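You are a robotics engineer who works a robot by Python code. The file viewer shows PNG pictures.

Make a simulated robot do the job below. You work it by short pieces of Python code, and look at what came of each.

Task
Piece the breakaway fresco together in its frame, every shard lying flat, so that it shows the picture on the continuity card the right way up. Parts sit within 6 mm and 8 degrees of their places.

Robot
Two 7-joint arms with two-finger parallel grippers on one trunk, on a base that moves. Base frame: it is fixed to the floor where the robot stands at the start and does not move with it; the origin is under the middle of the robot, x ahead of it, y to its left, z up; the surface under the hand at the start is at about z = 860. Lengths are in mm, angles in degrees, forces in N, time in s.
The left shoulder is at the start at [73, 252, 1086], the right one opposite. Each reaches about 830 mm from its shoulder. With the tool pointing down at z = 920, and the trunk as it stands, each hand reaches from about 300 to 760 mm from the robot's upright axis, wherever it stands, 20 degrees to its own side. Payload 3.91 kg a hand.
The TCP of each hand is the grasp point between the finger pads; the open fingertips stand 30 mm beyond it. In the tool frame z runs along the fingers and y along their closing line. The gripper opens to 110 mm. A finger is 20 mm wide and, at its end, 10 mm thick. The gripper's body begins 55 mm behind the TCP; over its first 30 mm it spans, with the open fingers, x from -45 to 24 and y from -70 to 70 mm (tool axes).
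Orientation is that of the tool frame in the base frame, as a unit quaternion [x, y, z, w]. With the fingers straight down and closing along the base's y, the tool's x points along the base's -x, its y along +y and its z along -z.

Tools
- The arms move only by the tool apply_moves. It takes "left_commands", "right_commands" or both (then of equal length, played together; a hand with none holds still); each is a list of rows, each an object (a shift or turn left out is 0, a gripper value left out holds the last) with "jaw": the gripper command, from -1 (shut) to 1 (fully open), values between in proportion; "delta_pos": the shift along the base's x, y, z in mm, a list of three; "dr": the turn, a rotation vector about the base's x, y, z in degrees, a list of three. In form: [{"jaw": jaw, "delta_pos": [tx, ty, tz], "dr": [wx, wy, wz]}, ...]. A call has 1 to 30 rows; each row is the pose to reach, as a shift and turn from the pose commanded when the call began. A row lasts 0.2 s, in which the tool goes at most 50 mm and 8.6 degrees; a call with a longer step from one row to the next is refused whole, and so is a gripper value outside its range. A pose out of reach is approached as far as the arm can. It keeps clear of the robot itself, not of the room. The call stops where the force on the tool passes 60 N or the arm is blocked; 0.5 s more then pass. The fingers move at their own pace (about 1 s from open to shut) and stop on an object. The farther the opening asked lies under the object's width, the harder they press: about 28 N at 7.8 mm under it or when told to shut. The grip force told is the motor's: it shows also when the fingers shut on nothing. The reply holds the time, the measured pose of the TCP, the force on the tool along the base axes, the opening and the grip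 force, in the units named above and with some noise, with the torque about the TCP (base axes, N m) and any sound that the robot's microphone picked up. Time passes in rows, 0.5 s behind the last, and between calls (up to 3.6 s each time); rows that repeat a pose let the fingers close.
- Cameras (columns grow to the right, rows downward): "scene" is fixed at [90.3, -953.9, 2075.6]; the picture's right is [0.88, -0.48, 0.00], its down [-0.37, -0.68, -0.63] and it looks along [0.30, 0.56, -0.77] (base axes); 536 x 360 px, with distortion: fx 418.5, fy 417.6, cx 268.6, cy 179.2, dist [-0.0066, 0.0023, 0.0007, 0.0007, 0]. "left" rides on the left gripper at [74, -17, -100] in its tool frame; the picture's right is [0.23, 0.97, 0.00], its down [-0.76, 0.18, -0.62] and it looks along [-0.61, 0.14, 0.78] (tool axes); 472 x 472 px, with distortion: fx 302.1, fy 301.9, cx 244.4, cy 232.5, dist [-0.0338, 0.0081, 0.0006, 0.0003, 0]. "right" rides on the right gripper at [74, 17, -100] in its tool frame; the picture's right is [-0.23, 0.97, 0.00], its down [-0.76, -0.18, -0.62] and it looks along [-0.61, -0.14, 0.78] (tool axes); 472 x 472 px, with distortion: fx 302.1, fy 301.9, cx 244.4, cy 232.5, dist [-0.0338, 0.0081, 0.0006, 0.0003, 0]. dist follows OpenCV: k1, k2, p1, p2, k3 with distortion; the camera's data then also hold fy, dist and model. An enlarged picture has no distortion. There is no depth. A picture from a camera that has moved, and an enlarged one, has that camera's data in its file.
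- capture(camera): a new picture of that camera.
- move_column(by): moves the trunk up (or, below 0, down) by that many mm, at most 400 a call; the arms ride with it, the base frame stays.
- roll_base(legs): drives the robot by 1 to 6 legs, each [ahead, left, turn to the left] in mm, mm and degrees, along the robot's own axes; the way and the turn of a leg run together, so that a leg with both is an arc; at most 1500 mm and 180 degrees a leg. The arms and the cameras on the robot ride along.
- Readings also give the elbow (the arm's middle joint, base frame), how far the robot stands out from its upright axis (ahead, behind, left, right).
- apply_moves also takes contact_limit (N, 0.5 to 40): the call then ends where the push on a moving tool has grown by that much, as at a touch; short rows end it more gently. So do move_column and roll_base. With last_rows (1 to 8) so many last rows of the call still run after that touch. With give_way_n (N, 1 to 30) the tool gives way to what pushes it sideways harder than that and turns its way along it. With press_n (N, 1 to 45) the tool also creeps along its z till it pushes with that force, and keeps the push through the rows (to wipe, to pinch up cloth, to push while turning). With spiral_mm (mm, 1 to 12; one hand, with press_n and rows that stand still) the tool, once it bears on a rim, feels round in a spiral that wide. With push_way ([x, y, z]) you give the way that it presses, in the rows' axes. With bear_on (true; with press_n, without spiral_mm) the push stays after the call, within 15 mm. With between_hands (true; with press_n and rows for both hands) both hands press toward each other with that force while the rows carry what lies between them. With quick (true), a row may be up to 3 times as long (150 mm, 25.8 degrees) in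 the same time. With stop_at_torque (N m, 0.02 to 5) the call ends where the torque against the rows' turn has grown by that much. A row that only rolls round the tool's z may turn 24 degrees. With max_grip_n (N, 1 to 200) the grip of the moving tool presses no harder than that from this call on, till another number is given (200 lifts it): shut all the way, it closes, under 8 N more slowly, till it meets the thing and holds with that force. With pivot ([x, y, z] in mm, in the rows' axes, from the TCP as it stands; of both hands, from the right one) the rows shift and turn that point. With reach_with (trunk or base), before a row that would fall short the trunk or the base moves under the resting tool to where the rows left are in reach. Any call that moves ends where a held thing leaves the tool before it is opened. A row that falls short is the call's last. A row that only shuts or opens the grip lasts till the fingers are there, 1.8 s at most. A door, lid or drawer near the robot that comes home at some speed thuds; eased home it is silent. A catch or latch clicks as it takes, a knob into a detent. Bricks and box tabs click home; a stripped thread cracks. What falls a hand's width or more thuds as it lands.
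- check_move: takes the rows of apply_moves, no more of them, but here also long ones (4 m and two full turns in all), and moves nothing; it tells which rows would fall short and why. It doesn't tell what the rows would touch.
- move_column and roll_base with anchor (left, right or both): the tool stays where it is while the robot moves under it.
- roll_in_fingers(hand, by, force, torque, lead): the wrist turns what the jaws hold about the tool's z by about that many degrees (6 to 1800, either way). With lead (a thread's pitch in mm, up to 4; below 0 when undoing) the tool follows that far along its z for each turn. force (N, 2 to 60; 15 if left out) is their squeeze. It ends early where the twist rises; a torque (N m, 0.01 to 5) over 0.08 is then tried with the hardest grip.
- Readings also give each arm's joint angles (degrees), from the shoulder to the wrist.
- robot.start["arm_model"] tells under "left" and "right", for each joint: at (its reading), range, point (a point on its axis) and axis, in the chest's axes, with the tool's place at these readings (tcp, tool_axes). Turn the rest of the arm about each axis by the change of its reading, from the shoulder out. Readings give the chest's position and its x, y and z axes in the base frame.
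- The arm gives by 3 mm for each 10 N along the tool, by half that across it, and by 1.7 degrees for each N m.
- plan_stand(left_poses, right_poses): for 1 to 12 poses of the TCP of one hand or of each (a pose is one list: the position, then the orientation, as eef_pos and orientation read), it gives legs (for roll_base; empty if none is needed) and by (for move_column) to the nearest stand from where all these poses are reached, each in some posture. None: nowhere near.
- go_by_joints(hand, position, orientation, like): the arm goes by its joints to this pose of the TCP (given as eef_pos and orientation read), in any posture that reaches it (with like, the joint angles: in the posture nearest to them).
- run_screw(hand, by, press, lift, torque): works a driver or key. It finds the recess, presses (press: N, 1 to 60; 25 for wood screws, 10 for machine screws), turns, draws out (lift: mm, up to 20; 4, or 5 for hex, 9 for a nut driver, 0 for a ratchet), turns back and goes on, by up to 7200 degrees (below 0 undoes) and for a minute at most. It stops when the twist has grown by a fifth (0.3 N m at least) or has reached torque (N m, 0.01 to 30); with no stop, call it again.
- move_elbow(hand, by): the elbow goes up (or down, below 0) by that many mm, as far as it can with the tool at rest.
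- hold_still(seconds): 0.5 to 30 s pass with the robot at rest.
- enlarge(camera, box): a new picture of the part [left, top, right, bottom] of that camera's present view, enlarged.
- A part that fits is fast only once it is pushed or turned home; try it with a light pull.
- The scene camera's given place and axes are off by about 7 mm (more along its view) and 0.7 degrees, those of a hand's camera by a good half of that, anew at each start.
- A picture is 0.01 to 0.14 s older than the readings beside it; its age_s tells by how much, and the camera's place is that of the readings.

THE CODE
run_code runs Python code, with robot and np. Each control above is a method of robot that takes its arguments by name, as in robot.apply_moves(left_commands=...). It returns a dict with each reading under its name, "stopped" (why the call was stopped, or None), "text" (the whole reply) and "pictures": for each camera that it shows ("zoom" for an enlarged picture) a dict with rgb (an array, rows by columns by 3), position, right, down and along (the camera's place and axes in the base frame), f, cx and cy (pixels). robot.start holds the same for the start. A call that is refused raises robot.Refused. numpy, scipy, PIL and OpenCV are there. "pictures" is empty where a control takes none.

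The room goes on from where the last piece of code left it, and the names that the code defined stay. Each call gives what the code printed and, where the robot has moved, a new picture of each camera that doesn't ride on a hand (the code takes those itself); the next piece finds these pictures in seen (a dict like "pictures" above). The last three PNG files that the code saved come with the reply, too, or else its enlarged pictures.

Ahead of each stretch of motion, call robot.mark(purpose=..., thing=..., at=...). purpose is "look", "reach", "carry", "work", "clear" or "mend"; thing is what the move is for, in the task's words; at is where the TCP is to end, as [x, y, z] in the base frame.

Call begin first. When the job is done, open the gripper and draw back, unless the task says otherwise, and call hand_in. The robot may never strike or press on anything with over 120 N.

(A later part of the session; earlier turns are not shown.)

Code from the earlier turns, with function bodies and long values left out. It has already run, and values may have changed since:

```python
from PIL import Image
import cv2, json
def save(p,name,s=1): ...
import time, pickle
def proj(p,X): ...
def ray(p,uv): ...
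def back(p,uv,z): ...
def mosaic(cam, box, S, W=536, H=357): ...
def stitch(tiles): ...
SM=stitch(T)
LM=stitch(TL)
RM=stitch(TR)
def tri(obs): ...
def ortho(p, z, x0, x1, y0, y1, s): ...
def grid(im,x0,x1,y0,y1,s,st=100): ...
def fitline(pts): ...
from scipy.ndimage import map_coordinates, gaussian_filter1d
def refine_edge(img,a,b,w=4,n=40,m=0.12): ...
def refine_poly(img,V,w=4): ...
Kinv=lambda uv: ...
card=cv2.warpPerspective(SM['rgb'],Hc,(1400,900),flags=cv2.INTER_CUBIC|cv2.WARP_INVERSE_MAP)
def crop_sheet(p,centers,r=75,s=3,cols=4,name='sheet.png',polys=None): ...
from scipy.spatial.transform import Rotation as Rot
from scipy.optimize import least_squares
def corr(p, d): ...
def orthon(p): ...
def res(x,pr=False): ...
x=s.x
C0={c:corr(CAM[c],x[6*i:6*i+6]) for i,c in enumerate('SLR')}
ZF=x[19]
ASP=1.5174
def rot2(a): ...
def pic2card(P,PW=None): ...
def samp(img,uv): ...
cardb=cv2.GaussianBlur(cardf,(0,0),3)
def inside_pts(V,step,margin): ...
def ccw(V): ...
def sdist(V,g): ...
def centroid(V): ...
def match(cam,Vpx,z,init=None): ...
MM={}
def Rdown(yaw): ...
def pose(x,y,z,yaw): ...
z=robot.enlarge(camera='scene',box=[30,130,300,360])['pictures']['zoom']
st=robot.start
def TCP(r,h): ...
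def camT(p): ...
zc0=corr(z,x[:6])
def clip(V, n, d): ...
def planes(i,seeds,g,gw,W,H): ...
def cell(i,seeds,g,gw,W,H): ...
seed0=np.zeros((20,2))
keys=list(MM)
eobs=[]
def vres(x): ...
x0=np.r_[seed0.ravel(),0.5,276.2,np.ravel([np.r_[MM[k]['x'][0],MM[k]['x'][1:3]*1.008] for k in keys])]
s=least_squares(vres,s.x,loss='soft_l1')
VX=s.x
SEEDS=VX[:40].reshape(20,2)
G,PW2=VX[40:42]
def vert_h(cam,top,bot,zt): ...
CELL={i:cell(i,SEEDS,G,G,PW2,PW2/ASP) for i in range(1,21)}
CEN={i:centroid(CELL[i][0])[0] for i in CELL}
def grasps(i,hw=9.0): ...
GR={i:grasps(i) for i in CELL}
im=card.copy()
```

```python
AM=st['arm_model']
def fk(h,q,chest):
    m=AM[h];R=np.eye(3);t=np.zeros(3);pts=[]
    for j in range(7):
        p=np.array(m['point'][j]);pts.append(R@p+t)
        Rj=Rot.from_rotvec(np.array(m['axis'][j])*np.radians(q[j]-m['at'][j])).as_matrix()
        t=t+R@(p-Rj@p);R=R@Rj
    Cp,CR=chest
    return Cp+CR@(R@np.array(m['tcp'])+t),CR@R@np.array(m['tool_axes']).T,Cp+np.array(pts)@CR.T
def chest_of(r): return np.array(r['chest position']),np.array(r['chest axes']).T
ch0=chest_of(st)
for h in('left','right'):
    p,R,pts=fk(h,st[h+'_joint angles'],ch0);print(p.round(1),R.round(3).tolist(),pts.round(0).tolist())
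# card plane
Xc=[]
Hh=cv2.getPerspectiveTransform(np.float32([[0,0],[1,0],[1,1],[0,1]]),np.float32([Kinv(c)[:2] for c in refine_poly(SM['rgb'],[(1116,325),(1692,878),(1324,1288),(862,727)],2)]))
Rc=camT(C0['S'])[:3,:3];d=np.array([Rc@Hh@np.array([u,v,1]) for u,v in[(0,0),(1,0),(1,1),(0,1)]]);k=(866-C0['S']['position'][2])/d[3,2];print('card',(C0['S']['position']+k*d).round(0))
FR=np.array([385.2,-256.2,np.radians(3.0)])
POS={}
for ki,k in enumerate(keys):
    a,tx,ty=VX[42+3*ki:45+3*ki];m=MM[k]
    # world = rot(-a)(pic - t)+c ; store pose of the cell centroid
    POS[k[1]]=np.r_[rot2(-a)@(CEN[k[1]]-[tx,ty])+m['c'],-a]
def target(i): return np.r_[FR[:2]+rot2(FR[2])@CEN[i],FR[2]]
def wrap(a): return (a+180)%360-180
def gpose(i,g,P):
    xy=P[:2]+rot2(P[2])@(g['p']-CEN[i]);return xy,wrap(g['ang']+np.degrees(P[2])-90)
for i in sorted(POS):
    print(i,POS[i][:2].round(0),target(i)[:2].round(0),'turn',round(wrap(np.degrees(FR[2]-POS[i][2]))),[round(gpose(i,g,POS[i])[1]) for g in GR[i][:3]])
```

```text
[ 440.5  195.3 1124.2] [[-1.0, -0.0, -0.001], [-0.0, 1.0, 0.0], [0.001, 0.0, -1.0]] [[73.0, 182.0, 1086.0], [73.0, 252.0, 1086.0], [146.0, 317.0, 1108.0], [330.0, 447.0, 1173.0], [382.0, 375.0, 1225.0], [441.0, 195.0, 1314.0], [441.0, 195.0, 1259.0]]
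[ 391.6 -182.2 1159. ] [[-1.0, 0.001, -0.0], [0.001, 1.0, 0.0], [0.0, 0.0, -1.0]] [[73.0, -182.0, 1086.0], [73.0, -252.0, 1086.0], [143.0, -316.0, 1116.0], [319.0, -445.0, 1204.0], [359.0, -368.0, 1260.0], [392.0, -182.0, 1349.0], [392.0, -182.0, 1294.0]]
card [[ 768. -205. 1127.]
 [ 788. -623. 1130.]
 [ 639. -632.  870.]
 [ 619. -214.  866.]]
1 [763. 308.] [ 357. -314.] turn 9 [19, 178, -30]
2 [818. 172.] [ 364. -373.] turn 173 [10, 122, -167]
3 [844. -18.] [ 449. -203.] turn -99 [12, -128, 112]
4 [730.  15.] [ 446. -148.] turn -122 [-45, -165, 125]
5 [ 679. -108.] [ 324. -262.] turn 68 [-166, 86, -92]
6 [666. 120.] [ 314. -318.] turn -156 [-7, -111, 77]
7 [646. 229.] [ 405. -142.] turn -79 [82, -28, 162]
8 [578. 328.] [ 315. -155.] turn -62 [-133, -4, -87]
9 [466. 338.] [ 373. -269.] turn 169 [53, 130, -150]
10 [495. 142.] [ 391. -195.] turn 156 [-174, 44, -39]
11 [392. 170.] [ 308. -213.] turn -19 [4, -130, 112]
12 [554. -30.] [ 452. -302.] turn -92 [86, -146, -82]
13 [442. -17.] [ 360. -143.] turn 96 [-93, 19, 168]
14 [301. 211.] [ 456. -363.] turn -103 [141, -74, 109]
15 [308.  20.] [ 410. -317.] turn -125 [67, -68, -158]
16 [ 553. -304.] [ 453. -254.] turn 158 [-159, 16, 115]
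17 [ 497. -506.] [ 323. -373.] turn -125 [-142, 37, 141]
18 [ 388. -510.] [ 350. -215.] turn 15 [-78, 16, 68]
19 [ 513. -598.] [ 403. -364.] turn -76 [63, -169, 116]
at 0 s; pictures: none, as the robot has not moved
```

```python
def ik(h,pos,yaw,q0,chest,qref=None):
    Rt=Rdown(yaw).as_matrix();rg=np.array(AM[h]['range'],float).copy();rg[6]=[-400,400]
    qref=np.array(q0 if qref is None else qref,float)
    def f(q):
        p,R,pts=fk(h,q,chest)
        return np.r_[p-pos,Rot.from_matrix(R@Rt.T).as_rotvec()*300,(q[:6]-qref[:6])*0.004]
    s=least_squares(f,np.clip(q0,rg[:,0]+.01,rg[:,1]-.01),bounds=(rg[:,0],rg[:,1]),max_nfev=40)
    return s.x,np.linalg.norm(s.fun[:6])
qs={h:np.array(st[h+'_joint angles']) for h in('left','right')}
for h,ids in(('right',[17,19,18,16,12,13,14,15,5,11,10]),('left',[8,7,11,10,9,6,13])):
    for i in ids:
        q1,e1=ik(h,np.r_[POS[i][:2],915],0,qs[h],ch0);q2,e2=ik(h,np.r_[target(i)[:2],920],0,q1,ch0,qs[h])
        print(h,i,q1.round(0),round(e1),q2.round(0),round(e2),fk(h,q1,ch0)[2][3].round(0))
def rows_to(r,h,wps):
    T=TCP(r,h);y0=yaw_of(T)
    return [dict(delta_pos=(np.array(w[:3])-T[:3,3]).tolist(),dr=[0,0,float(w[3]-y0)]) for w in wps]
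def yaw_of(T): return np.degrees(np.arctan2(-T[0,1],T[1,1]))
for y1,y2 in((37,-87),(-143,-267)):
    r=robot.check_move(right_commands=rows_to(st,'right',[(497,-506,980,y1),(497,-506,908,y1),(497,-506,960,y1),(323,-373,960,y2),(323,-373,914,y2)]));print(r['text'])
```

```text
right 17 [ 122.   74.  -88.   90.  -90.   93. -164.] 0 [ 125.   90.  -89.  139.  -86.   94. -131.] 0 [ 194. -563. 1090.]
right 19 [ 123.   71.  -89.   70.  -90.   93. -182.] 0 [ 122.   77.  -87.  125.  -87.   93. -132.] 0 [ 207. -558. 1091.]
right 18 [ 124.   92.  -90.  112.  -89.   93. -160.] 0 [120.  57. -84. 139. -86.  94. -98.] 0 [  89. -586. 1087.]
right 16 [ 118.   50.  -83.   93.  -91.   95. -137.] 0 [ 121.   56.  -85.  118.  -88.   94. -118.] 0 [ 308. -490. 1079.]
right 12 [ 123.   13.  -90.   79.  -88.   91. -114.] 0 [ 121.   63.  -86.  118.  -88.   94. -125.] 0 [ 403. -299. 1099.]
right 13 [122.  17. -88. 105. -88.  92. -92.] 0 [120.  41. -84. 134. -87.  94. -88.] 0 [ 399. -322. 1094.]
right 14 [125. -23. -90.  85. -86.  88. -72.] 3 [ 125.   70.  -91.  114.  -87.   92. -136.] 0 [ 367.  -94. 1110.]
right 15 [125.   9. -90. 123. -86.  88. -66.] 0 [ 122.   70.  -86.  126.  -87.   93. -124.] 0 [ 405. -273. 1113.]
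right 5 [ 123.    5.  -92.   39.  -87.   91. -146.] 0 [ 143.   68. -109.  144.  -83.   85. -106.] 3 [ 407. -253. 1099.]
right 11 [126. -15. -92.  80. -84.  88. -86.] 0 [ 164.   48. -131.  144.  -76.   65.  -98.] 14 [ 386. -139. 1115.]
right 10 [ 125.  -13.  -92.   63.  -85.   89. -104.] 0 [ 120.   51.  -84.  130.  -87.   94. -100.] 0 [ 390. -148. 1108.]
left 8 [115.  49. -78.  86.  86. -97.  36.] 0 [125. -14. -89.  96.  94. -90. 109.] 0 [ 313.  483. 1068.]
left 7 [120.  28. -85.  64.  87. -94.  36.] 0 [124. -10. -89.  84.  93. -91.  94.] 0 [ 380.  384. 1084.]
left 11 [116.  46. -81. 129.  91. -96.  83.] 0 [127. -23. -90.  83.  96. -88. 106.] 3 [ 326.  469. 1071.]
left 10 [118.  35. -83. 105.  89. -96.  70.] 0 [123. -19. -88.  74.  92. -92.  93.] 0 [ 362.  419. 1076.]
left 9 [107.  65. -70. 113.  88. -99.  47.] 0 [125. -23. -90.  72.  94. -85.  95.] 46 [ 238.  541. 1056.]
left 6 [119.  11. -81.  49.  83. -95.  38.] 0 [126. -23. -90.  80.  94. -80. 103.] 90 [ 405.  284. 1081.]
left 13 [119.  11. -85. 100.  90. -95.  89.] 0 [122. -10. -87.  92.  91. -93. 102.] 0 [ 405.  289. 1081.]
right hand would fall short: row 1, 2, 3, 4 (row 1: joint 7 at its end (1 is at the shoulder); short by 105.0 mm and 10.0 degrees; another posture of the arm reaches the last pose; with reach_with the robot looks for a place from which the rows are in reach)
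every row is in reach
at 0 s; pictures: scene
```

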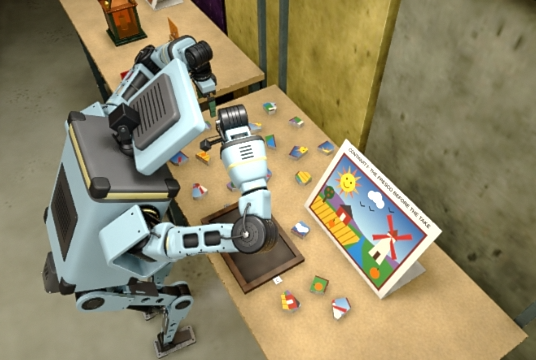

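```python
def model0(h):
    m=AM[h];R=np.eye(3);t=np.zeros(3);P=[];A=[]
    for j in range(7):
        p=np.array(m['point'][j]);P.append(R@p+t);A.append(R@np.array(m['axis'][j]))
        Rj=Rot.from_rotvec(np.array(m['axis'][j])*np.radians(0-m['at'][j])).as_matrix();t=t+R@(p-Rj@p);R=R@Rj
    return np.array(P),np.array(A)
for h in AM: print(h,*[a.round(2).tolist() for a in model0(h)])
def reachmap(h,z,xs,ys,chest=ch0):
    P,A=model0(h);S=P[1];rg=np.array(AM[h]['range'])
    q4s=np.arange(15,141.1,0.5);W0=Rot.from_rotvec(np.radians(q4s)[:,None]*A[3]).apply(P[5]-P[3])+P[3]-S;ds=np.linalg.norm(W0,axis=1)
    k=ds.argmax();q4s,W0,ds=q4s[k:],W0[k:],ds[k:]
    out=np.full((len(xs),len(ys)),-99.);sw=np.radians(np.arange(0,360,4))
    sg=np.sign([A[0,1],A[1,0],A[2,2]])
    for a,x in enumerate(xs):
        for b,y in enumerate(ys):
            W=chest[1].T@(np.array([x,y,z+190])-chest[0])-S;d=np.linalg.norm(W)
            if d>ds[0]-8 or d<ds[-1]: continue
            k=np.abs(ds-d).argmin();u=W0[k]/ds[k];v=W/d;ax=np.cross(u,v)
            Q=Rot.from_rotvec(sw[:,None]*v)*Rot.from_rotvec(ax/np.linalg.norm(ax)*np.arccos(u@v))
            e=Q.as_euler('YXZ',degrees=True)*sg
            e2=np.c_[wrap(e[:,0]+180),wrap(180-e[:,1]),wrap(e[:,2]+180)]
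            fa=Q.apply(Rot.from_rotvec(np.radians(q4s[k])*A[3]).apply(A[4]*np.sign(A[4]@(P[5]-P[3]))))@chest[1].T
            j6=np.degrees(np.arccos(-fa[:,2]));ez=(Q.apply(P[3]-S)+S)@chest[1].T+chest[0]
            m=np.maximum(*[np.minimum(E-rg[:3,0],rg[:3,1]-E).min(1) for E in(e,e2)])
            m=np.minimum(np.minimum(m,115-j6),(ez[:,2]-1000)/5);out[a,b]=m.max()
    return out
xs=np.arange(-100,760,10.);ys=np.arange(-900,901,10.)
RMAP={'left':np.minimum(reachmap('left',912,xs,ys),reachmap('left',965,xs,ys))};RMAP['right']=RMAP['left'][:,::-1]
im=np.zeros(RMAP['left'].shape+(3,),np.uint8);im[...,0]=(RMAP['left']>2)*200;im[...,2]=(RMAP['right']>2)*255;im[::10,:,1]=100;im[:,::10,1]=100
Image.fromarray(im[::-1,::-1]).resize((905,430),0).save('map.png')
POS[20]=np.array([320,330,0.])
def loc(xy,S): return rot2(-np.radians(S[2]))@(np.array(xy[:2])-S[:2])
def ok(h,xy,S,mg=2):
    p=loc(xy,S);a,b=int(round((p[0]+100)/10)),int(round((p[1]+900)/10))
    if not(0<=a<len(xs) and 0<=b<len(ys)): return False
    if p[0]<290 and abs(p[1])<260: return False
    return RMAP[h][a,b]>mg
def serves(S): return {i:[h[0] for h in RMAP if ok(h,POS[i],S) and ok(h,target(i),S)] for i in range(1,21)}
sA=serves(np.zeros(3));print({k:v for k,v in sA.items()})
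SV={}
for X in range(-80,141,20):
    for Y in range(-300,201,20):
        for Hd in range(-40,41,5):
            c=[rot2(np.radians(Hd))@np.array([60,y])+[X,Y] for y in(-170,170)]
            if max(p[0]-(222-0.052*p[1]) for p in c)>-20: continue
            SV[X,Y,Hd]=frozenset(i for i,v in serves(np.array([X,Y,Hd],float)).items() if v)
A0=SV[0,0,0];l=sorted(SV,key=lambda S:(-len(SV[S]|A0),abs(S[0])+abs(S[1])+4*abs(S[2])))
for S in l[:15]:print(S,sorted(set(range(1,21))-SV[S]-A0),sorted(SV[S]))
```

```text
left [[20.0, 182.0, 0.0], [20.0, 252.0, 0.0], [19.99, 251.98, -99.89], [50.01, 251.94, -332.8], [20.06, 252.0, -431.1], [20.06, 252.1, -639.97], [20.04, 252.07, -694.99]] [[0.0, -1.0, 0.0], [1.0, 0.0, -0.0], [-0.0, 0.0, 1.0], [-0.0, -1.0, 0.0], [0.0, 0.0, 1.0], [-0.0, -1.0, 0.0], [0.0, 0.0, 1.0]]
right [[20.0, -182.0, 0.0], [20.0, -252.0, 0.0], [20.02, -252.0, -99.87], [49.98, -252.0, -332.8], [19.99, -252.04, -431.09], [20.06, -252.01, -639.97], [20.06, -252.0, -694.9]] [[0.0, -1.0, 0.0], [-1.0, 0.0, 0.0], [0.0, -0.0, -1.0], [0.0, -1.0, 0.0], [0.0, -0.0, -1.0], [-0.0, -1.0, 0.0], [0.0, -0.0, -1.0]]
code18:24: RuntimeWarning: invalid value encountered in arccos
  j6=np.degrees(np.arccos(-fa[:,2]));ez=(Q.apply(P[3]-S)+S)@chest[1].T+chest[0]
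{1: [], 2: [], 3: [], 4: [], 5: [], 6: [], 7: ['l'], 8: ['l'], 9: [], 10: ['l', 'r'], 11: [], 12: ['r'], 13: ['l', 'r'], 14: [], 15: ['r'], 16: ['r'], 17: ['r'], 18: ['r'], 19: ['r'], 20: []}
(0, -100, -40) [11, 14] [1, 2, 3, 4, 5, 6, 9, 10, 12, 16, 17, 18, 20]
(20, -100, -35) [11, 14] [1, 2, 3, 4, 5, 6, 7, 9, 10, 12, 16, 17, 18, 20]
(20, -80, -40) [11, 14] [1, 2, 3, 4, 5, 6, 9, 10, 12, 16, 17, 18, 20]
(0, -120, -40) [11, 14] [1, 2, 3, 4, 5, 6, 9, 10, 12, 16, 17, 18, 20]
(20, -120, -35) [11, 14] [1, 2, 3, 4, 5, 6, 9, 10, 12, 16, 17, 18, 19, 20]
(20, -100, -40) [11, 14] [1, 2, 3, 4, 5, 6, 9, 10, 12, 16, 17, 18, 20]
(40, -120, -30) [11, 14] [1, 2, 3, 4, 5, 6, 7, 9, 10, 12, 16, 17, 18, 19, 20]
(40, -100, -35) [11, 14] [1, 2, 3, 4, 5, 6, 9, 12, 16, 17, 18, 19, 20]
(0, 140, 40) [11, 14] [1, 2, 3, 4, 5, 6, 9, 12, 16, 17, 20]
(20, -140, -35) [11, 14] [1, 2, 3, 4, 5, 6, 9, 10, 12, 16, 17, 18, 19, 20]
(40, -140, -30) [11, 14] [1, 2, 3, 4, 5, 6, 9, 10, 12, 16, 17, 18, 19, 20]
(40, -120, -35) [11, 14] [1, 2, 3, 4, 5, 6, 9, 10, 12, 16, 17, 18, 19, 20]
(60, -140, -25) [11, 14] [1, 2, 3, 4, 5, 6, 9, 10, 12, 16, 17, 18, 19, 20]
(60, -120, -30) [11, 14] [1, 2, 3, 4, 5, 6, 9, 12, 16, 17, 18, 19, 20]
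(0, 160, 40) [11, 14] [1, 2, 3, 4, 5, 6, 9, 12, 16, 17, 20]
at 0 s; pictures: map.png
```

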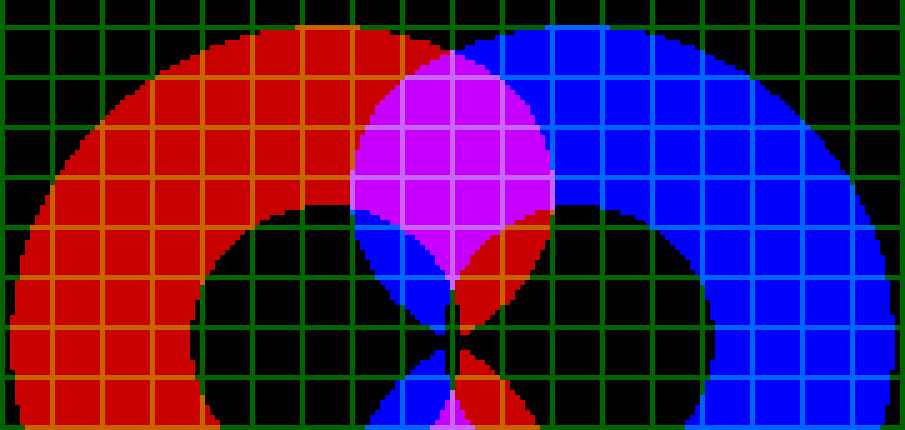

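```python
for nm,kw in [('R t11',dict(right_poses=[pose(308,-213,914,-150)])),('L t11',dict(left_poses=[pose(308,-213,914,-20),pose(308,-213,945,-20)])),('R p14',dict(right_poses=[pose(301,211,910,-74)])),
   ('R t17',dict(right_poses=[pose(323,-373,914,93)])),('R t5',dict(right_poses=[pose(324,-262,914,-100)])),('R p15',dict(right_poses=[pose(308,20,910,-68)]))]:
    print(nm,robot.plan_stand(**kw)['text'])
print(robot.check_move(right_commands=rows_to(st,'right',[(380,-213,960,-100),(308,-213,960,-180),(308,-213,914,-180)]))['text'])
print(robot.check_move(right_commands=rows_to(st,'right',[(380,0,980,-50),(301,211,960,-74),(301,211,908,-74)]),left_commands=rows_to(st,'left',[(400,450,1050,0)]*3))['text'])
for S in[(-30,20,0),(-40,20,0),(-40,30,0),(-30,0,5),(-20,0,5),(-20,0,10),(0,0,10),(0,0,15)]:
    print(S,{k:''.join(v) for k,v in serves(np.array(S,float)).items() if v})
```

```text
R t11 legs: []
by: 100.0
L t11 legs: [[0.0, -75.0, 0.0]]
by: 0.0
R p14 legs: [[0.0, 75.0, 0.0]]
by: 0.0
R t17 legs: []
by: 0.0
R t5 legs: []
by: -100.0
R p15 legs: []
by: 0.0
right hand would fall short: row 2, 3 (row 2: joint 4 at its end (1 is at the shoulder); short by 10.0 mm and 8.0 degrees; the last pose is in reach with the trunk moved by 100.0 mm; with reach_with the robot looks for a place from which the rows are in reach)
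right hand would fall short: row 2, 3 (row 2: the arm would meet the robot's body; short by 78.0 mm and 8.0 degrees; no clear posture reaches the last pose from here; it does with the base 0.0 mm ahead and 100.0 to the left; it does with the tool turned by [29.0, 8.0, 0.0] degrees about the base axes; with reach_with the robot looks for a place from which the rows are in reach)
(-30, 20, 0) {7: 'l', 8: 'l', 10: 'r', 12: 'r', 13: 'lr', 14: 'r', 15: 'r', 16: 'r', 17: 'r', 18: 'r', 19: 'r'}
(-40, 20, 0) {7: 'l', 8: 'l', 10: 'r', 11: 'r', 12: 'r', 13: 'lr', 14: 'r', 15: 'r', 16: 'r', 17: 'r', 18: 'r', 19: 'r'}
(-40, 30, 0) {7: 'l', 8: 'l', 10: 'r', 11: 'r', 12: 'r', 13: 'lr', 14: 'r', 15: 'r', 16: 'r', 17: 'r', 18: 'r', 19: 'r'}
(-30, 0, 5) {7: 'l', 8: 'l', 10: 'r', 12: 'r', 13: 'lr', 14: 'r', 15: 'r', 16: 'r', 17: 'r', 18: 'r', 19: 'r'}
(-20, 0, 5) {7: 'l', 8: 'l', 10: 'r', 12: 'r', 13: 'lr', 14: 'r', 15: 'r', 16: 'r', 17: 'r', 18: 'r', 19: 'r'}
(-20, 0, 10) {10: 'r', 12: 'r', 13: 'r', 14: 'r', 15: 'r', 16: 'r', 19: 'r'}
(0, 0, 10) {10: 'r', 12: 'r', 13: 'l', 14: 'r', 15: 'r', 16: 'r', 19: 'r'}
(0, 0, 15) {12: 'r', 14: 'r', 15: 'r', 16: 'r', 19: 'r'}
at 0 s; pictures: scene
```

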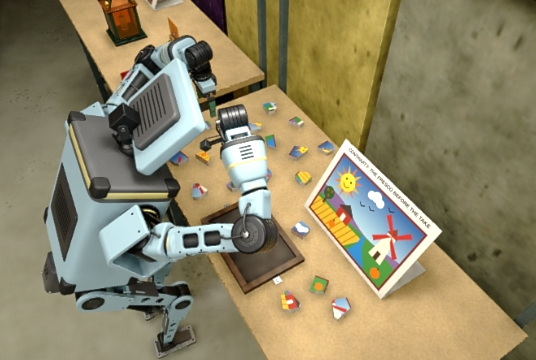

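```python
t0=time.time();OR={}
for x in range(560,219,-30):
    line=''
    for y in range(240,-241,-30):
        r=robot.plan_stand(left_poses=[pose(x,y,912,180),pose(x,y,960,180)])
        OR[x,y]=(r.get('legs')==[] and r.get('by')==0)
        line+='#' if OR[x,y] else ('c' if r.get('legs')==[] else '.')
    print(x,line)
    if time.time()-t0>200:break
print(time.time()-t0)
```

```text
560 ######...........
530 ########.........
500 ##########.......
470 ###########......
440 ############.....
410 ###########c.....
380 ###########cc....
350 ###########ccc...
320 cc############...
290 ..ccc########cc..
260 .....c#######c...
230 ......cccccccc...
69.95653581619263
at 0 s; pictures: scene
```

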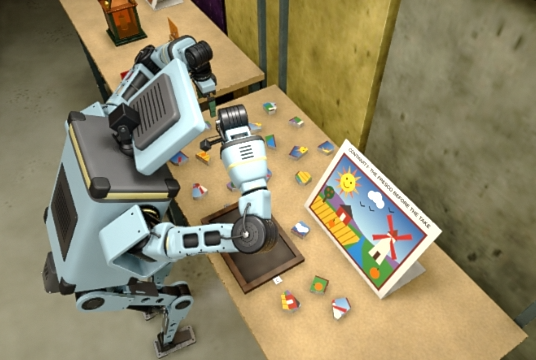

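```python
LOG=[];VIEWS=[]
last=st
CMD={h:np.r_[st[h+'_eef_pos'],yaw_of(TCP(st,h))] for h in('left','right')}
CMD['left'][:3]=[440.6,195.6,1124];CMD['right'][:3]=[391.5,-181.9,1159]
JAW={'left':110.,'right':110.}
def prof(t,t0,t1,r=1.5):
    T=t1-t0;r=min(r,T/2);x=np.clip(t-t0,0,T)
    return np.where(x<r,x*x/(2*r),np.where(x>T-r,T-r-(T-x)**2/(2*r),x-r/2))/(T-r)
def plan(a,b,zmid=None,lead=0.,tail=0.,vmax=46.,nmin=2):
    # a,b: x,y,z,yaw. Rise to zmid first (lead rows before the travel), sink at the end (tail rows after it)
    a=np.array(a,float);b=np.array(b,float)
    for N in range(nmin,80):
        if N-lead-tail<1: continue
        t=np.arange(N+1.);u=prof(t,lead,N-tail);P=a+(b-a)*u[:,None]
        if zmid is not None:
            P[:,2]=a[2]+(zmid-a[2])*prof(t,0,min(N/2,max(lead+1.5,abs(zmid-a[2])/25)),1)+(b[2]-zmid)*prof(t,N-min(N/2,max(tail+2.5,abs(zmid-b[2])/20)),N,1.2)
        D=np.diff(P,axis=0)
        if np.linalg.norm(D[:,:3],axis=1).max()<=vmax and np.abs(D[:,3]).max()<=8.4: return P[1:]
def jawv(w): return float(np.clip(w/55.-1,-1,1))
def mkrows(h,P,jaw=None):
    rows=[]
    for k,p in enumerate(P):
        d=p-CMD[h];r=dict(delta_pos=[float(v) for v in d[:3]],dr=[0.,0.,float(d[3])])
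        if jaw is not None:
            w=jaw[k] if np.ndim(jaw) else jaw
            if w is not None: r['jaw']=jawv(w)
        rows.append(r)
    return rows
def state(r,h):
    T=TCP(r,h);y=yaw_of(T);y=CMD[h][3]+wrap(y-CMD[h][3]);return np.r_[T[:3,3],y]
def report(r,h):
    T=TCP(r,h)
    print(h,'t',r['t'],'stop',r['stopped'],'pose',state(r,h).round(2),'err',(state(r,h)-CMD[h]).round(2),'tilt',np.degrees(T[:2,2]).round(2),'w',r[h+'_width'],'gf',r[h+'_finger_force'],'F',r[h+'_wrist_force'],'q',np.round(r[h+'_joint angles']).astype(int).tolist())
    ex=[l for l in r['text'].split('\n') if not l.startswith(('t:','left_','right_','trunk travel','robot x','stands out','chest '))]
    if ex: print('   ',' / '.join(ex))
def run(paths,jaws={},check=True,**kw):
    global last
    N=max(len(P) for P in paths.values());args={}
    for h,P in paths.items():
        P=np.vstack([P]+[P[-1:]]*(N-len(P)));j=jaws.get(h)
        if j is not None and np.ndim(j): j=list(j)+[j[-1]]*(N-len(j))
        args[h+'_commands']=mkrows(h,P,j)
    if check:
        c=robot.check_move(**args)['text']
        if not c.startswith('every row'): print('NOT RUN:',c);return None
    r=robot.apply_moves(**args,**kw);last=r;LOG.append(r)
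    for h,P in paths.items():
        CMD[h]=np.array(P[-1],float)
        report(r,h)
    return r
def look(h,S=3,box=(0,0,472,315),tag=''):
    tl=mosaic(h,list(box),S,472,472);p=orthon(stitch(tl))
    p.update(hand=h,T=TCP(last,h),w=last[h+'_width'],tag=tag,cmd=CMD[h].copy(),spread=np.ptp([t['position'] for t in tl],axis=0))
    VIEWS.append(p);return p
g=dict(GR[17][0]);g['p']=g['p']-g['t']*np.array([-np.sin(np.radians(g['ang'])),np.cos(np.radians(g['ang']))]);print(g,CEN[17])
GSEL={17:g};xy,yw=gpose(17,g,POS[17]);print(xy,yw)
goal=np.r_[xy,955,yw];mid=(CMD['right']+goal)/2
robot.mark(purpose='reach',thing='shard with the pumpkin on green',at=goal[:3].tolist())
r=run({'right':plan(CMD['right'],mid)},{'right':66})
print(r['text']);print({k:(v['position'],v.get('age_s')) for k,v in r['pictures'].items()})
v=look('right',tag='mid17');print(v['spread'],(np.linalg.inv(v['T'])@camT(v)).round(4));save(v,'v.png')
```

```text
{'sc': np.float64(3.9), 'edge': 'B', 'kind': 'edge2', 'phi': np.float64(0.2), 'mar': np.float64(0.0), 't': np.float64(9.0), 'tB': np.float64(0.0), 'w': np.float64(44.6), 'ang': np.float64(-180.0), 'p': array([ -68.48821558, -113.7126222 ])} [ -67.76382175 -113.7126222 ]
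[ 497.20015781 -506.87265178] -142.4139000488483
right t 2.4 stop None pose [ 444.1  -344.   1056.9   -71.04] err [-0.25  0.39 -0.1   0.17] tilt [-0.08  0.48] w 66.6 gf 0.0 F [0.0, -0.2, -0.3] q [145, 65, -91, 110, -72, 106, -61]
    right joints allow a turn about the tool's z of: [230.0, -110.0]
t: 2.4
left_eef_pos: [440.8, 196.3, 1123.5]
left_orientation: [-0.001, 1.0, 0.001, 0.001]
left_wrist_force: [0.9, -0.5, -0.6]
left_moment: [0.02, -0.03, -0.02]
left_width: 109.7
left_finger_force: 0.1
left_joint angles: [137.1, 40.6, -70.1, 105.4, 112.1, -115.1, 72.1]
left_elbow: [332.2, 446.4, 1174.7]
right_eef_pos: [444.1, -344.0, 1056.9]
right_orientation: [0.581, 0.814, 0.003, -0.003]
right_wrist_force: [0.0, -0.2, -0.3]
right_moment: [-0.04, 0.0, 0.02]
right_width: 66.6
right_finger_force: 0.0
right_joint angles: [144.6, 65.2, -90.8, 110.4, -72.5, 105.8, -61.3]
right_elbow: [228.0, -540.3, 1155.8]
right joints allow a turn about the tool's z of: [230.0, -110.0]
trunk travel left (down, up): [-350.0, 164.0]
robot x, y, heading: [-3.5, -2.3, -0.0]
stands out: [505.0, 306.0, 521.0, 610.0]
chest position: [55.1, 0.1, 1097.9]
chest axes: [[0.8601, 0.0, -0.5102], [0.0, 1.0, 0.0001], [0.5102, 0.0, 0.8601]]
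{}
[0. 0. 0.] [[-2.26900e-01 -7.60600e-01 -6.08200e-01  7.26028e+01]
 [ 9.73900e-01 -1.75900e-01 -1.43300e-01  1.93030e+01]
 [ 2.00000e-03 -6.24900e-01  7.80700e-01 -9.94690e+01]
 [ 0.00000e+00  0.00000e+00  0.00000e+00  1.00000e+00]]
at 2 s; pictures: scene, v.png
```

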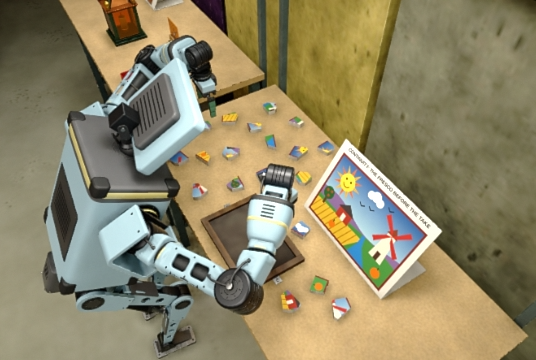

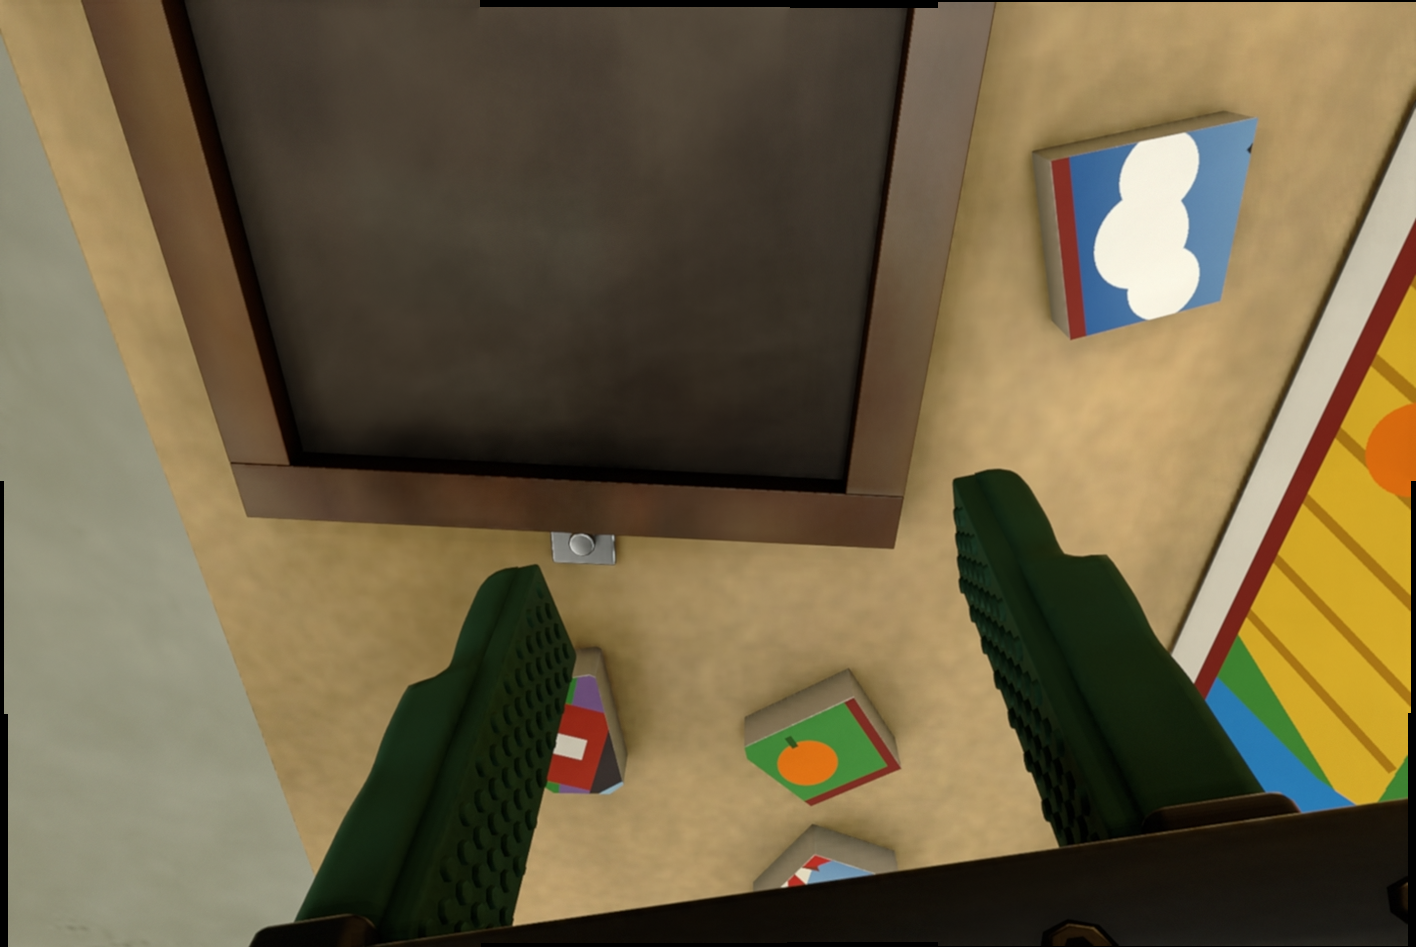

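```python
SM2=orthon(stitch(mosaic('scene',[160,85,345,240],6)));save(SM2,'SM2.png')
r=run({'right':plan(CMD['right'],goal)})
v=look('right',tag='hov17');print(v['spread'],(np.linalg.inv(v['T'])@camT(v)).round(4),v['position']-(v['T']@[74,17,-100,1])[:3]);save(v,'v.png')
```

```text
right t 4.8 stop None pose [ 496.6  -507.7   954.5  -142.66] err [-0.6  -0.83 -0.5  -0.25] tilt [-0.15  0.07] w 66.6 gf 0.1 F [0.6, 0.5, 0.5] q [137, 73, -100, 89, -86, 95, -22]
    right joints allow a turn about the tool's z of: [190.0, -150.0]
[0. 0. 0.] [[-2.24100e-01 -7.61600e-01 -6.08100e-01  7.41538e+01]
 [ 9.74600e-01 -1.77100e-01 -1.37300e-01  1.73003e+01]
 [-3.20000e-03 -6.23400e-01  7.81900e-01 -9.91373e+01]
 [ 0.00000e+00  0.00000e+00  0.00000e+00  1.00000e+00]] [ 0.30225318 -0.14436681 -0.86361839]
at 5 s; pictures: scene, SM2.png, v.png
```

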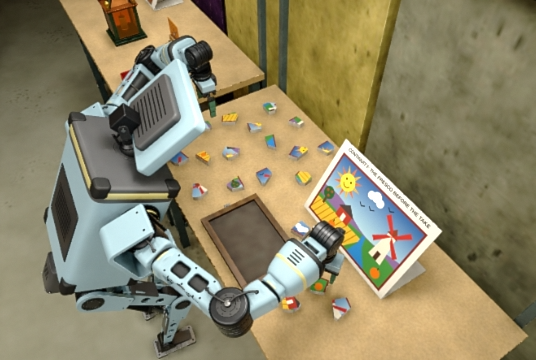

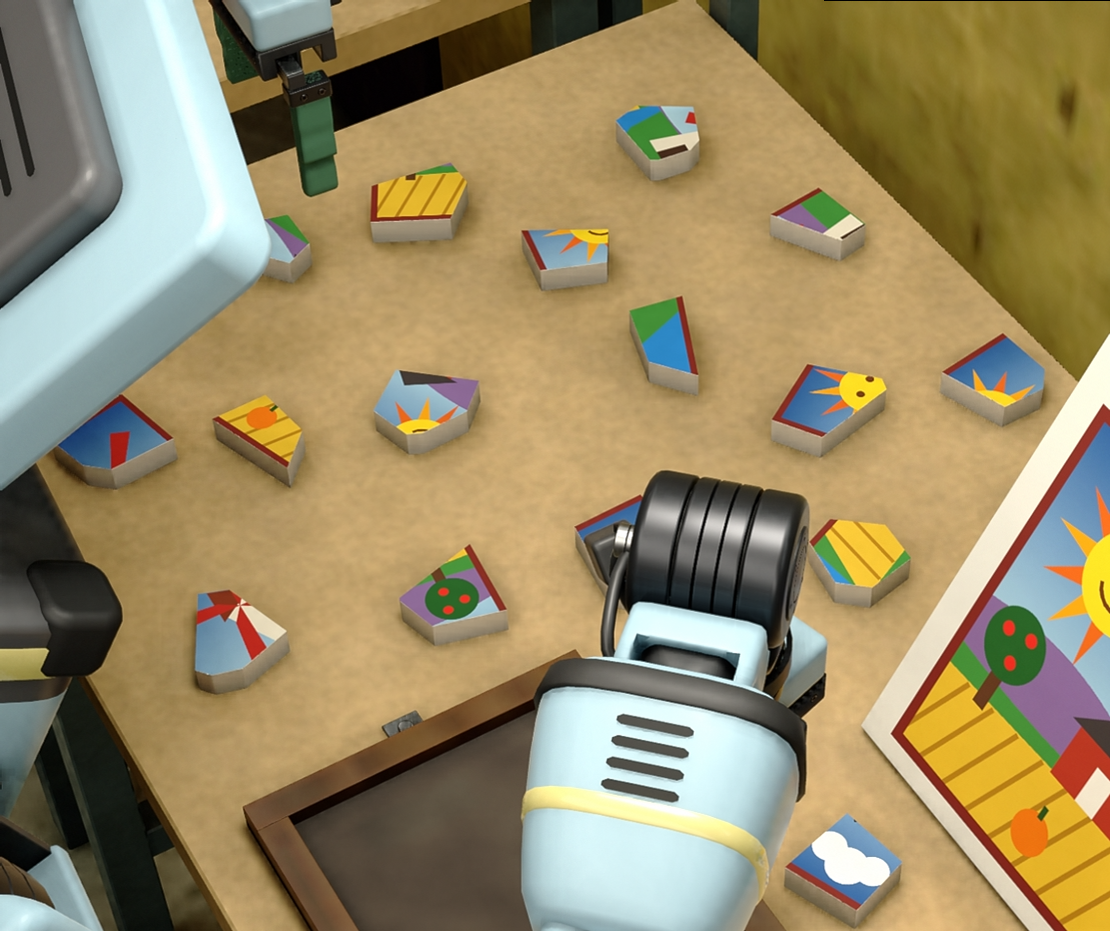

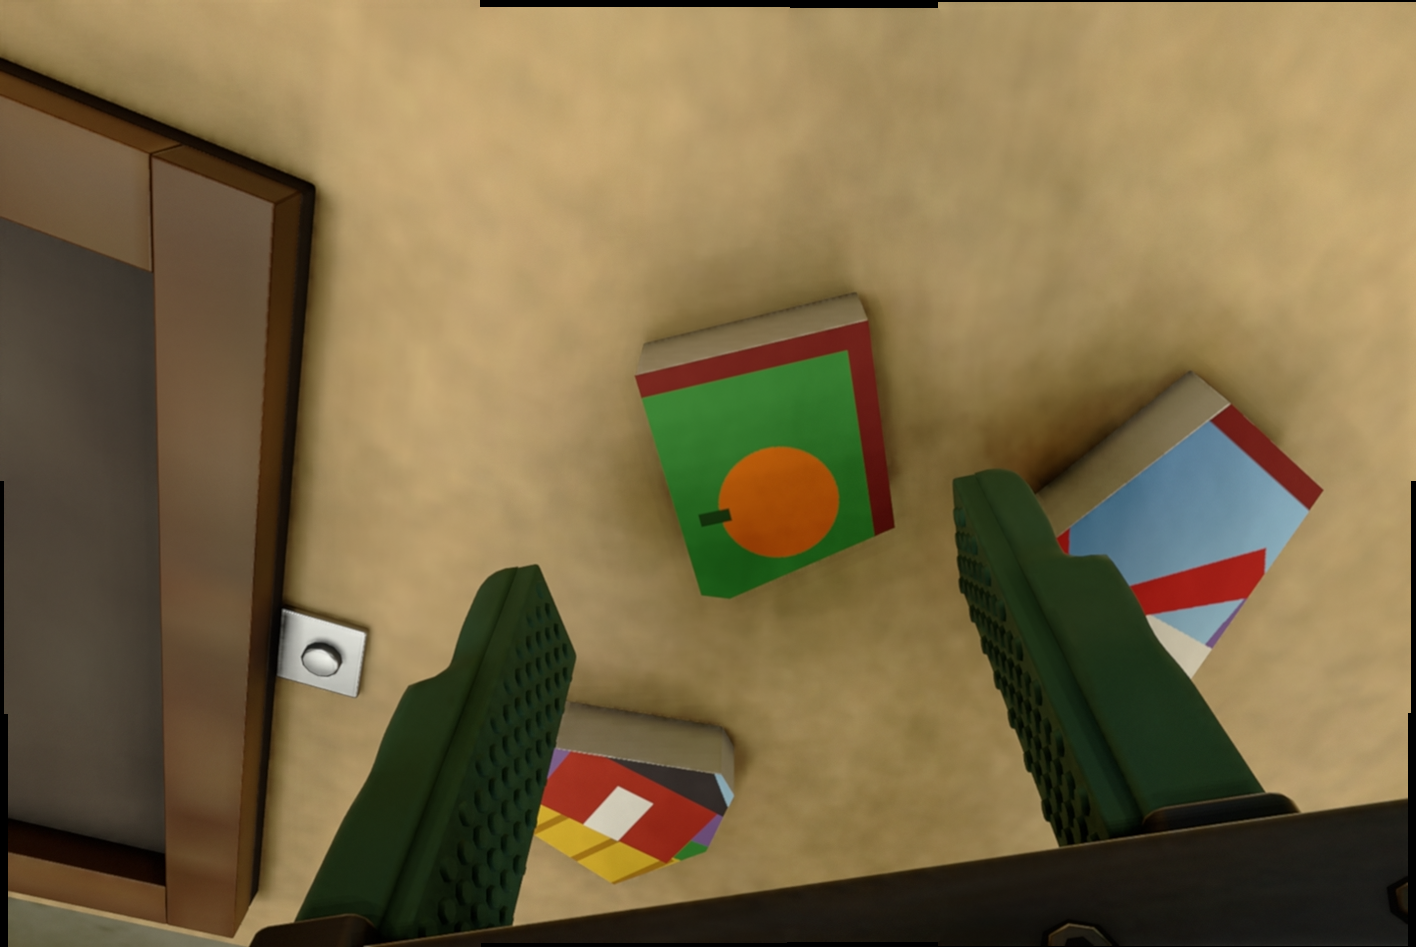

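```python
from scipy.sparse import lil_matrix
def T6(d):
    T=np.eye(4);T[:3,:3]=Rot.from_rotvec(np.radians(d[:3])).as_matrix();T[:3,3]=d[3:6];return T
def d6(T): return np.r_[np.degrees(Rot.from_matrix(T[:3,:3]).as_rotvec()),T[:3,3]]
def Tz(P,z):
    T=np.eye(4);T[:2,:2]=rot2(P[2]);T[:3,3]=[P[0],P[1],z];return T
def setT(p,T):
    o=dict(p);o['right'],o['down'],o['along']=T[:3,:3].T;o['position']=T[:3,3];return o
inv=np.linalg.inv
def nomX(h):
    s=1 if h=='right' else -1
    al=np.array([-74,-17*s,97.6]);M=np.stack([[-0.2269*-s*-1,0.9739,0],[-0.761,-0.177*s,-0.624],[-0.608,-0.1405*s,0.7815]],1);M[0,0]=-0.2269*s
    u,_,vt=np.linalg.svd(M);X=np.eye(4);X[:3,:3]=u@vt;X[:3,3]=[74,17*s,-100];return X
XE={h:nomX(h) for h in('left','right')}
# model
MD=dict(seeds=SEEDS.copy(),g=G,W=PW2,H=PW2/ASP,fr=FR.copy(),iw=278.,ih=183.4,rim=19.6,ztab=865.5,th=19.6,zrim=883.6,zfl=872.)
INST={('t',i):POS[i].copy() for i in POS if i!=20}     # pose of cell centroid
WHERE={i:('t',i) for i in range(1,20)}
def shape(i):
    V,l=cell(i,MD['seeds'],MD['g'],MD['g'],MD['W'],MD['H']);return V-CEN[i],l
def ztop(key): return (MD['ztab'] if key[0]=='t' else MD['zfl'])+MD['th']
def prism(V,T,z0,z1,m=0):
    V=ccw(V);E=np.roll(V,-1,0)-V;N=np.stack([E[:,1],-E[:,0]],1);N/=np.linalg.norm(N,axis=1)[:,None]
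    d=np.r_[(V*N).sum(1)+m,z1+m,-z0+m];N=np.r_[np.c_[N,np.zeros(len(N))],[[0,0,1],[0,0,-1]]]@T[:3,:3].T
    return N,d+N@T[:3,3]
def rect(x0,x1,y0,y1): return np.array([(x0,y0),(x1,y0),(x1,y1),(x0,y1)],float)
def hidden(C,X,occ):
    h=np.zeros(len(X),bool)
    for N,d in occ:
        a=N@C-d;b=(X-C)@N.T
        with np.errstate(divide='ignore',invalid='ignore'): t=-a/b
        lo=np.where(b<0,t,0).max(1);hi=np.where(b>0,t,1).min(1);h|=(np.maximum(lo,0)<np.minimum(hi,1))
    return h
TIP={'left':28.,'right':28.}
def finger_occ(v,Tc,m=2.0):
    if v.get('hand') is None: return []
    Tt=Tc@inv(XE[v['hand']]);w=v['w']/2;o=[];tz=TIP[v['hand']]
    for s in(1,-1):
        o+=[prism(rect(-10,10,*sorted((s*w,s*(w+10)))),Tt,-60,tz,m),prism(rect(-10,10,*sorted((s*w,s*(w+16)))),Tt,-60,tz-14,m)]
    o.append(prism(rect(-45,24,-120,120),Tt,-99,-55,0.5));return o
def cl(img): return np.sqrt(np.maximum(img.astype(np.float32),0)*255)
def find_edge(v,Tc,A,B,out,occ,wmm,first=True,minlen=5):
    # A,B 3D ends; out: a 3D direction pointing away from the known face
    p=setT(v,Tc);L=np.linalg.norm(B-A);X=A+(B-A)*np.linspace(0.8/L,1-0.8/L,max(int(L/0.5),8))[:,None]
    zc=(X-p['position'])@p['along'];X=X[zc>30]
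    if len(X)<6: return None
    uv=proj(p,X);Hh,Ww=v['rgb'].shape[:2]
    k=(uv[:,0]>14)&(uv[:,0]<Ww-14)&(uv[:,1]>16)&(uv[:,1]<Hh-10)&~hidden(p['position'],X,occ)
    if k.sum()*0.5<minlen: return None
    X=X[k];uv=uv[k]
    if len(X)>90: j=np.linspace(0,len(X)-1,90).astype(int);X=X[j];uv=uv[j]
    d=uv[-1]-uv[0];l=np.linalg.norm(d)
    if l<12: return None
    d/=l;n=np.array([d[1],-d[0]]);m=len(X)//2;q=(proj(p,X[m]+out)-uv[m])@n
    if q<0:n=-n
    w=max(wmm*v['f']/np.linalg.norm(X[m]-p['position']),2.0);ss=np.arange(-np.ceil(w)-4,np.ceil(w)+4.01,0.25)
    P=uv[:,None]+ss[None,:,None]*n
    if 'cl' not in v: v['cl']=cl(v['rgb'])
    val=gaussian_filter1d(samp(v['cl'],P).reshape(len(X),len(ss),3),3,axis=1)
    gm=np.linalg.norm(np.gradient(val,axis=1),axis=-1)*4
    if first:
        D=np.linalg.norm(val-val[:,6:10].mean(1,keepdims=True),axis=-1);gs=np.clip(np.gradient(D,axis=1)*4,0,None)
    else: gs=gm
    gs=np.sqrt(gs+1);u=(uv-uv[0])@d/l;o=np.arange(-w,w+.01,0.5);oa,ob=[a.ravel() for a in np.meshgrid(o,o)]
    idx=np.round(((oa[:,None]*(1-u)+ob[:,None]*u)-ss[0])*4).astype(int);sc=gs[np.arange(len(X)),idx].mean(1)
    sc2=(sc-1)*(1-0.25*(oa**2+ob**2)/(2*w*w));b=sc2.argmax();i0=idx[b]
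    J=np.clip(i0[:,None]+np.arange(-6,7),1,len(ss)-2);gg=gm[np.arange(len(X))[:,None],J];ww=np.clip(gg-0.5*gg.max(1,keepdims=True),1e-6,None)
    s=(ww*ss[J]).sum(1)/ww.sum(1);mag=gg.max(1);good=(mag>4)&(gg.argmax(1)>0)&(gg.argmax(1)<12)
    if good.sum()<max(6,0.45*len(X)): return None
    kk=good.copy()
    for _ in range(4):
        c=np.polyfit(u[kk],s[kk],1);r=s-np.polyval(c,u);sd=1.48*np.median(np.abs(r[good]));kk=good&(np.abs(r)<max(2.5*sd,0.25))
    if kk.sum()<6: return None
    um,us=u[kk].mean(),u[kk].std();uu=np.array([um-us,um+us]);pts=uv[0]+uu[:,None]*l*d+np.polyval(c,uu)[:,None]*n
    return dict(pts=pts,sig=np.hypot(0.25,2*sd/np.sqrt(kk.sum()/4))*(1+20/(us*3.5*l)),mag=mag[kk].mean(),sd=sd,ends=uv[0]+np.array([u[kk].min(),u[kk].max()])[:,None]*l*d+np.polyval(c,[u[kk].min(),u[kk].max()])[:,None]*n)
def xf(T,P,z): return np.c_[P,np.full(len(P),z)]@T[:3,:3].T+T[:3,3]
def frame_occ():
    T=Tz(MD['fr'],0);a,b,r=MD['ih']/2,MD['iw']/2,MD['rim']
    return [prism(R,T,MD['ztab'],MD['zrim'],0.3) for R in(rect(a,a+r,-b-r,b+r),rect(-a-r,-a,-b-r,b+r),rect(-a,a,b,b+r),rect(-a,a,-b-r,-b))]
def shard_edges(v,Tc,i,T,occ,wmm,bottom=True):
    V,lab=shape(i);o=[];C=Tc[:3,3];P=xf(T,V,0);Pb=xf(T,V,-MD['th'])
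    for e in range(len(V)):
        f=(e+1)%len(V);d=V[f]-V[e];l=np.linalg.norm(d)
        if l<7: continue
        n=T[:3,:3]@np.array([d[1],-d[0],0])/l
        r=find_edge(v,Tc,P[e],P[f],n,occ,wmm)
        if r: o.append(dict(r,i=i,lab=lab[e],lev=0))
        vd=C-P[e];vd/=np.linalg.norm(vd)
        if bottom and n@vd>0.2:
            r=find_edge(v,Tc,Pb[e],Pb[f],-T[:3,2],occ,wmm)
            if r: r['sig']*=2.5;o.append(dict(r,i=i,lab=lab[e],lev=1))
    return o
FL={'T':(1,0),'B':(-1,0),'L':(0,1),'R':(0,-1)}
def frame_edges(v,Tc,occ,wmm,floor=True):
    T=Tz(MD['fr'],0);o=[];C=Tc[:3,3]
    for lab,n in FL.items():
        n=np.array(n,float);d=np.array([-n[1],n[0]]);a,b=(MD['ih']/2,MD['iw']/2) if n[0] else (MD['iw']/2,MD['ih']/2);n3=T[:3,:3]@np.r_[n,0]
        for lev,off,z,out in((2,0,MD['zrim'],-n3),(3,MD['rim'],MD['zrim'],n3),(4,0,MD['zfl'],np.array([0,0,-1.]))):
            P=xf(T,np.array([n*(a+off)-d*(b+off-1),n*(a+off)+d*(b+off-1)]),z)
            vd=C-P.mean(0)
            if lev==4 and (not floor or -n3@vd<0.35*vd[2]): continue
            r=find_edge(v,Tc,P[0],P[1],out,occ,wmm,minlen=15)
            if r:
                if lev==4:r['sig']*=3
                o.append(dict(r,i=0,lab=lab,lev=lev,key='F'))
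    return o
def measure(v,wmm=1.5,ids=None):
    Tc=v['Tc'];fo=finger_occ(v,Tc);wh=v['where'];Ts={i:Tz(INST[k],ztop(k)) for i,k in wh.items() if k is not None}
    so={i:prism(shape(i)[0],Ts[i],-MD['th'],0,0.4) for i in Ts}
    if v.get('held') is not None: fo=fo+[prism(shape(v['held'][0])[0],Tc@v['held'][1],-MD['th'],0,2.0)]
    obs=frame_edges(v,Tc,fo+list(so.values()),wmm,floor=not any(k is not None and k[0]!='t' for k in wh.values())) if v.get('frame',True) else []
    for i in Ts:
        if i in v.get('skip',()): continue
        if ids is not None and i not in ids: continue
        oc=fo+[so[j] for j in so if j!=i and np.linalg.norm(Ts[j][:2,3]-Ts[i][:2,3])<130 and wh[i][0]=='t']
        obs+=[dict(o,key=wh[i]) for o in shard_edges(v,Tc,i,Ts[i],oc,wmm,bottom=wh[i][0]=='t')]
    v['obs']=obs;return obs
def show(v,name='v.png',model=True,extra=[],crop=None,s=1):
    im=v['rgb'].copy();p=setT(v,v['Tc'])
    def pl(X,c):
        if ((X-p['position'])@p['along']).min()>20: cv2.polylines(im,[(proj(p,X)*16).astype(np.int32)],True,c,1,cv2.LINE_AA,4)
    if model:
        for i,k in v['where'].items():
            if k is not None: pl(xf(Tz(INST[k],ztop(k)),shape(i)[0],0),(0,255,255))
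        a,b=MD['ih']/2,MD['iw']/2;R=rect(-a,a,-b,b);R=np.vstack([np.linspace(R[k],R[(k+1)%4],20) for k in range(4)]);X=xf(Tz(MD['fr'],0),R,MD['zrim'])
        for k in range(len(X)-1): pl(X[k:k+2],(0,255,255))
    for X,c in extra: pl(X,c)
    for o in v.get('obs',[])+v.get('hobs',[]):
        for e in o['pts']: cv2.circle(im,tuple((e*16).astype(int).tolist()),56,(255,0,255) if not o.get('bad') else (255,0,0),1,cv2.LINE_AA,4)
    if crop: im=im[crop[1]:crop[3],crop[0]:crop[2]]
    if s!=1: im=cv2.resize(im,None,fx=s,fy=s,interpolation=cv2.INTER_AREA if s<1 else cv2.INTER_CUBIC)
    Image.fromarray(im).save(name)
def color_shift(v,ids,rng=6,step=0.5):
    # shift (x,y) of the named shards that best fits their paint in this view
    p=setT(v,v['Tc']);occ=finger_occ(v,v['Tc'],3);Xs=[];cs=[]
    for i in ids:
        k=v['where'][i];g=inside_pts(shape(i)[0],1.5,0.3);X=xf(Tz(INST[k],ztop(k)),g,0);uv=proj(p,X)
        ok=~hidden(p['position'],X,occ)&(uv>10).all(1)&(uv<np.array(v['rgb'].shape[1::-1])-10).all(1)
        Xs.append(X[ok]);cs.append(samp(cardb,pic2card(g[ok]+CEN[i],MD['W'])))
    X=np.vstack(Xs);c=np.vstack(cs);o=np.arange(-rng,rng+.01,step);D=np.stack(np.meshgrid(o,o),-1).reshape(-1,2)
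    uv=proj(p,X[None]+np.c_[D,np.zeros(len(D))][:,None]).round().astype(int);col=v['rgb'][np.clip(uv[...,1],0,v['rgb'].shape[0]-1),np.clip(uv[...,0],0,v['rgb'].shape[1]-1)].astype(np.float32)
    ch=lambda a:(a+12)/(a+12).sum(-1,keepdims=True)
    e=np.abs(ch(col)-ch(c)).sum(-1).mean(1);b=e.argmin();return D[b],e[b],len(X)
for v,h in((LM,'left'),(RM,'right')): v.update(hand=h,T=TCP(st,h),w=st[h+'_width'],tag='start'+h)
LM['Tc']=camT(C0['L']);RM['Tc']=camT(C0['R'])
for v in(SM,SM2): v.update(Tc=camT(C0['S']),hand=None,tag='scene')
VS=[LM,RM]+VIEWS
for v in VIEWS: v['Tc']=camT(v)@inv(camT(RM))@RM['Tc']
for v in VS+[SM,SM2]: v['where']=dict(WHERE)
for v in VIEWS:
    d,e,n=color_shift(v,[17]);print(d,e,n);v['Tc'][:2,3]-=d
for k,v in enumerate(VIEWS): measure(v,2.0);show(v,f'v{k}.png')
```

```text
[ 4.  -1.5] 0.041961804 919
[ 5.5 -6. ] 0.11605646 919
at 5 s; pictures: v0.png, v1.png
```

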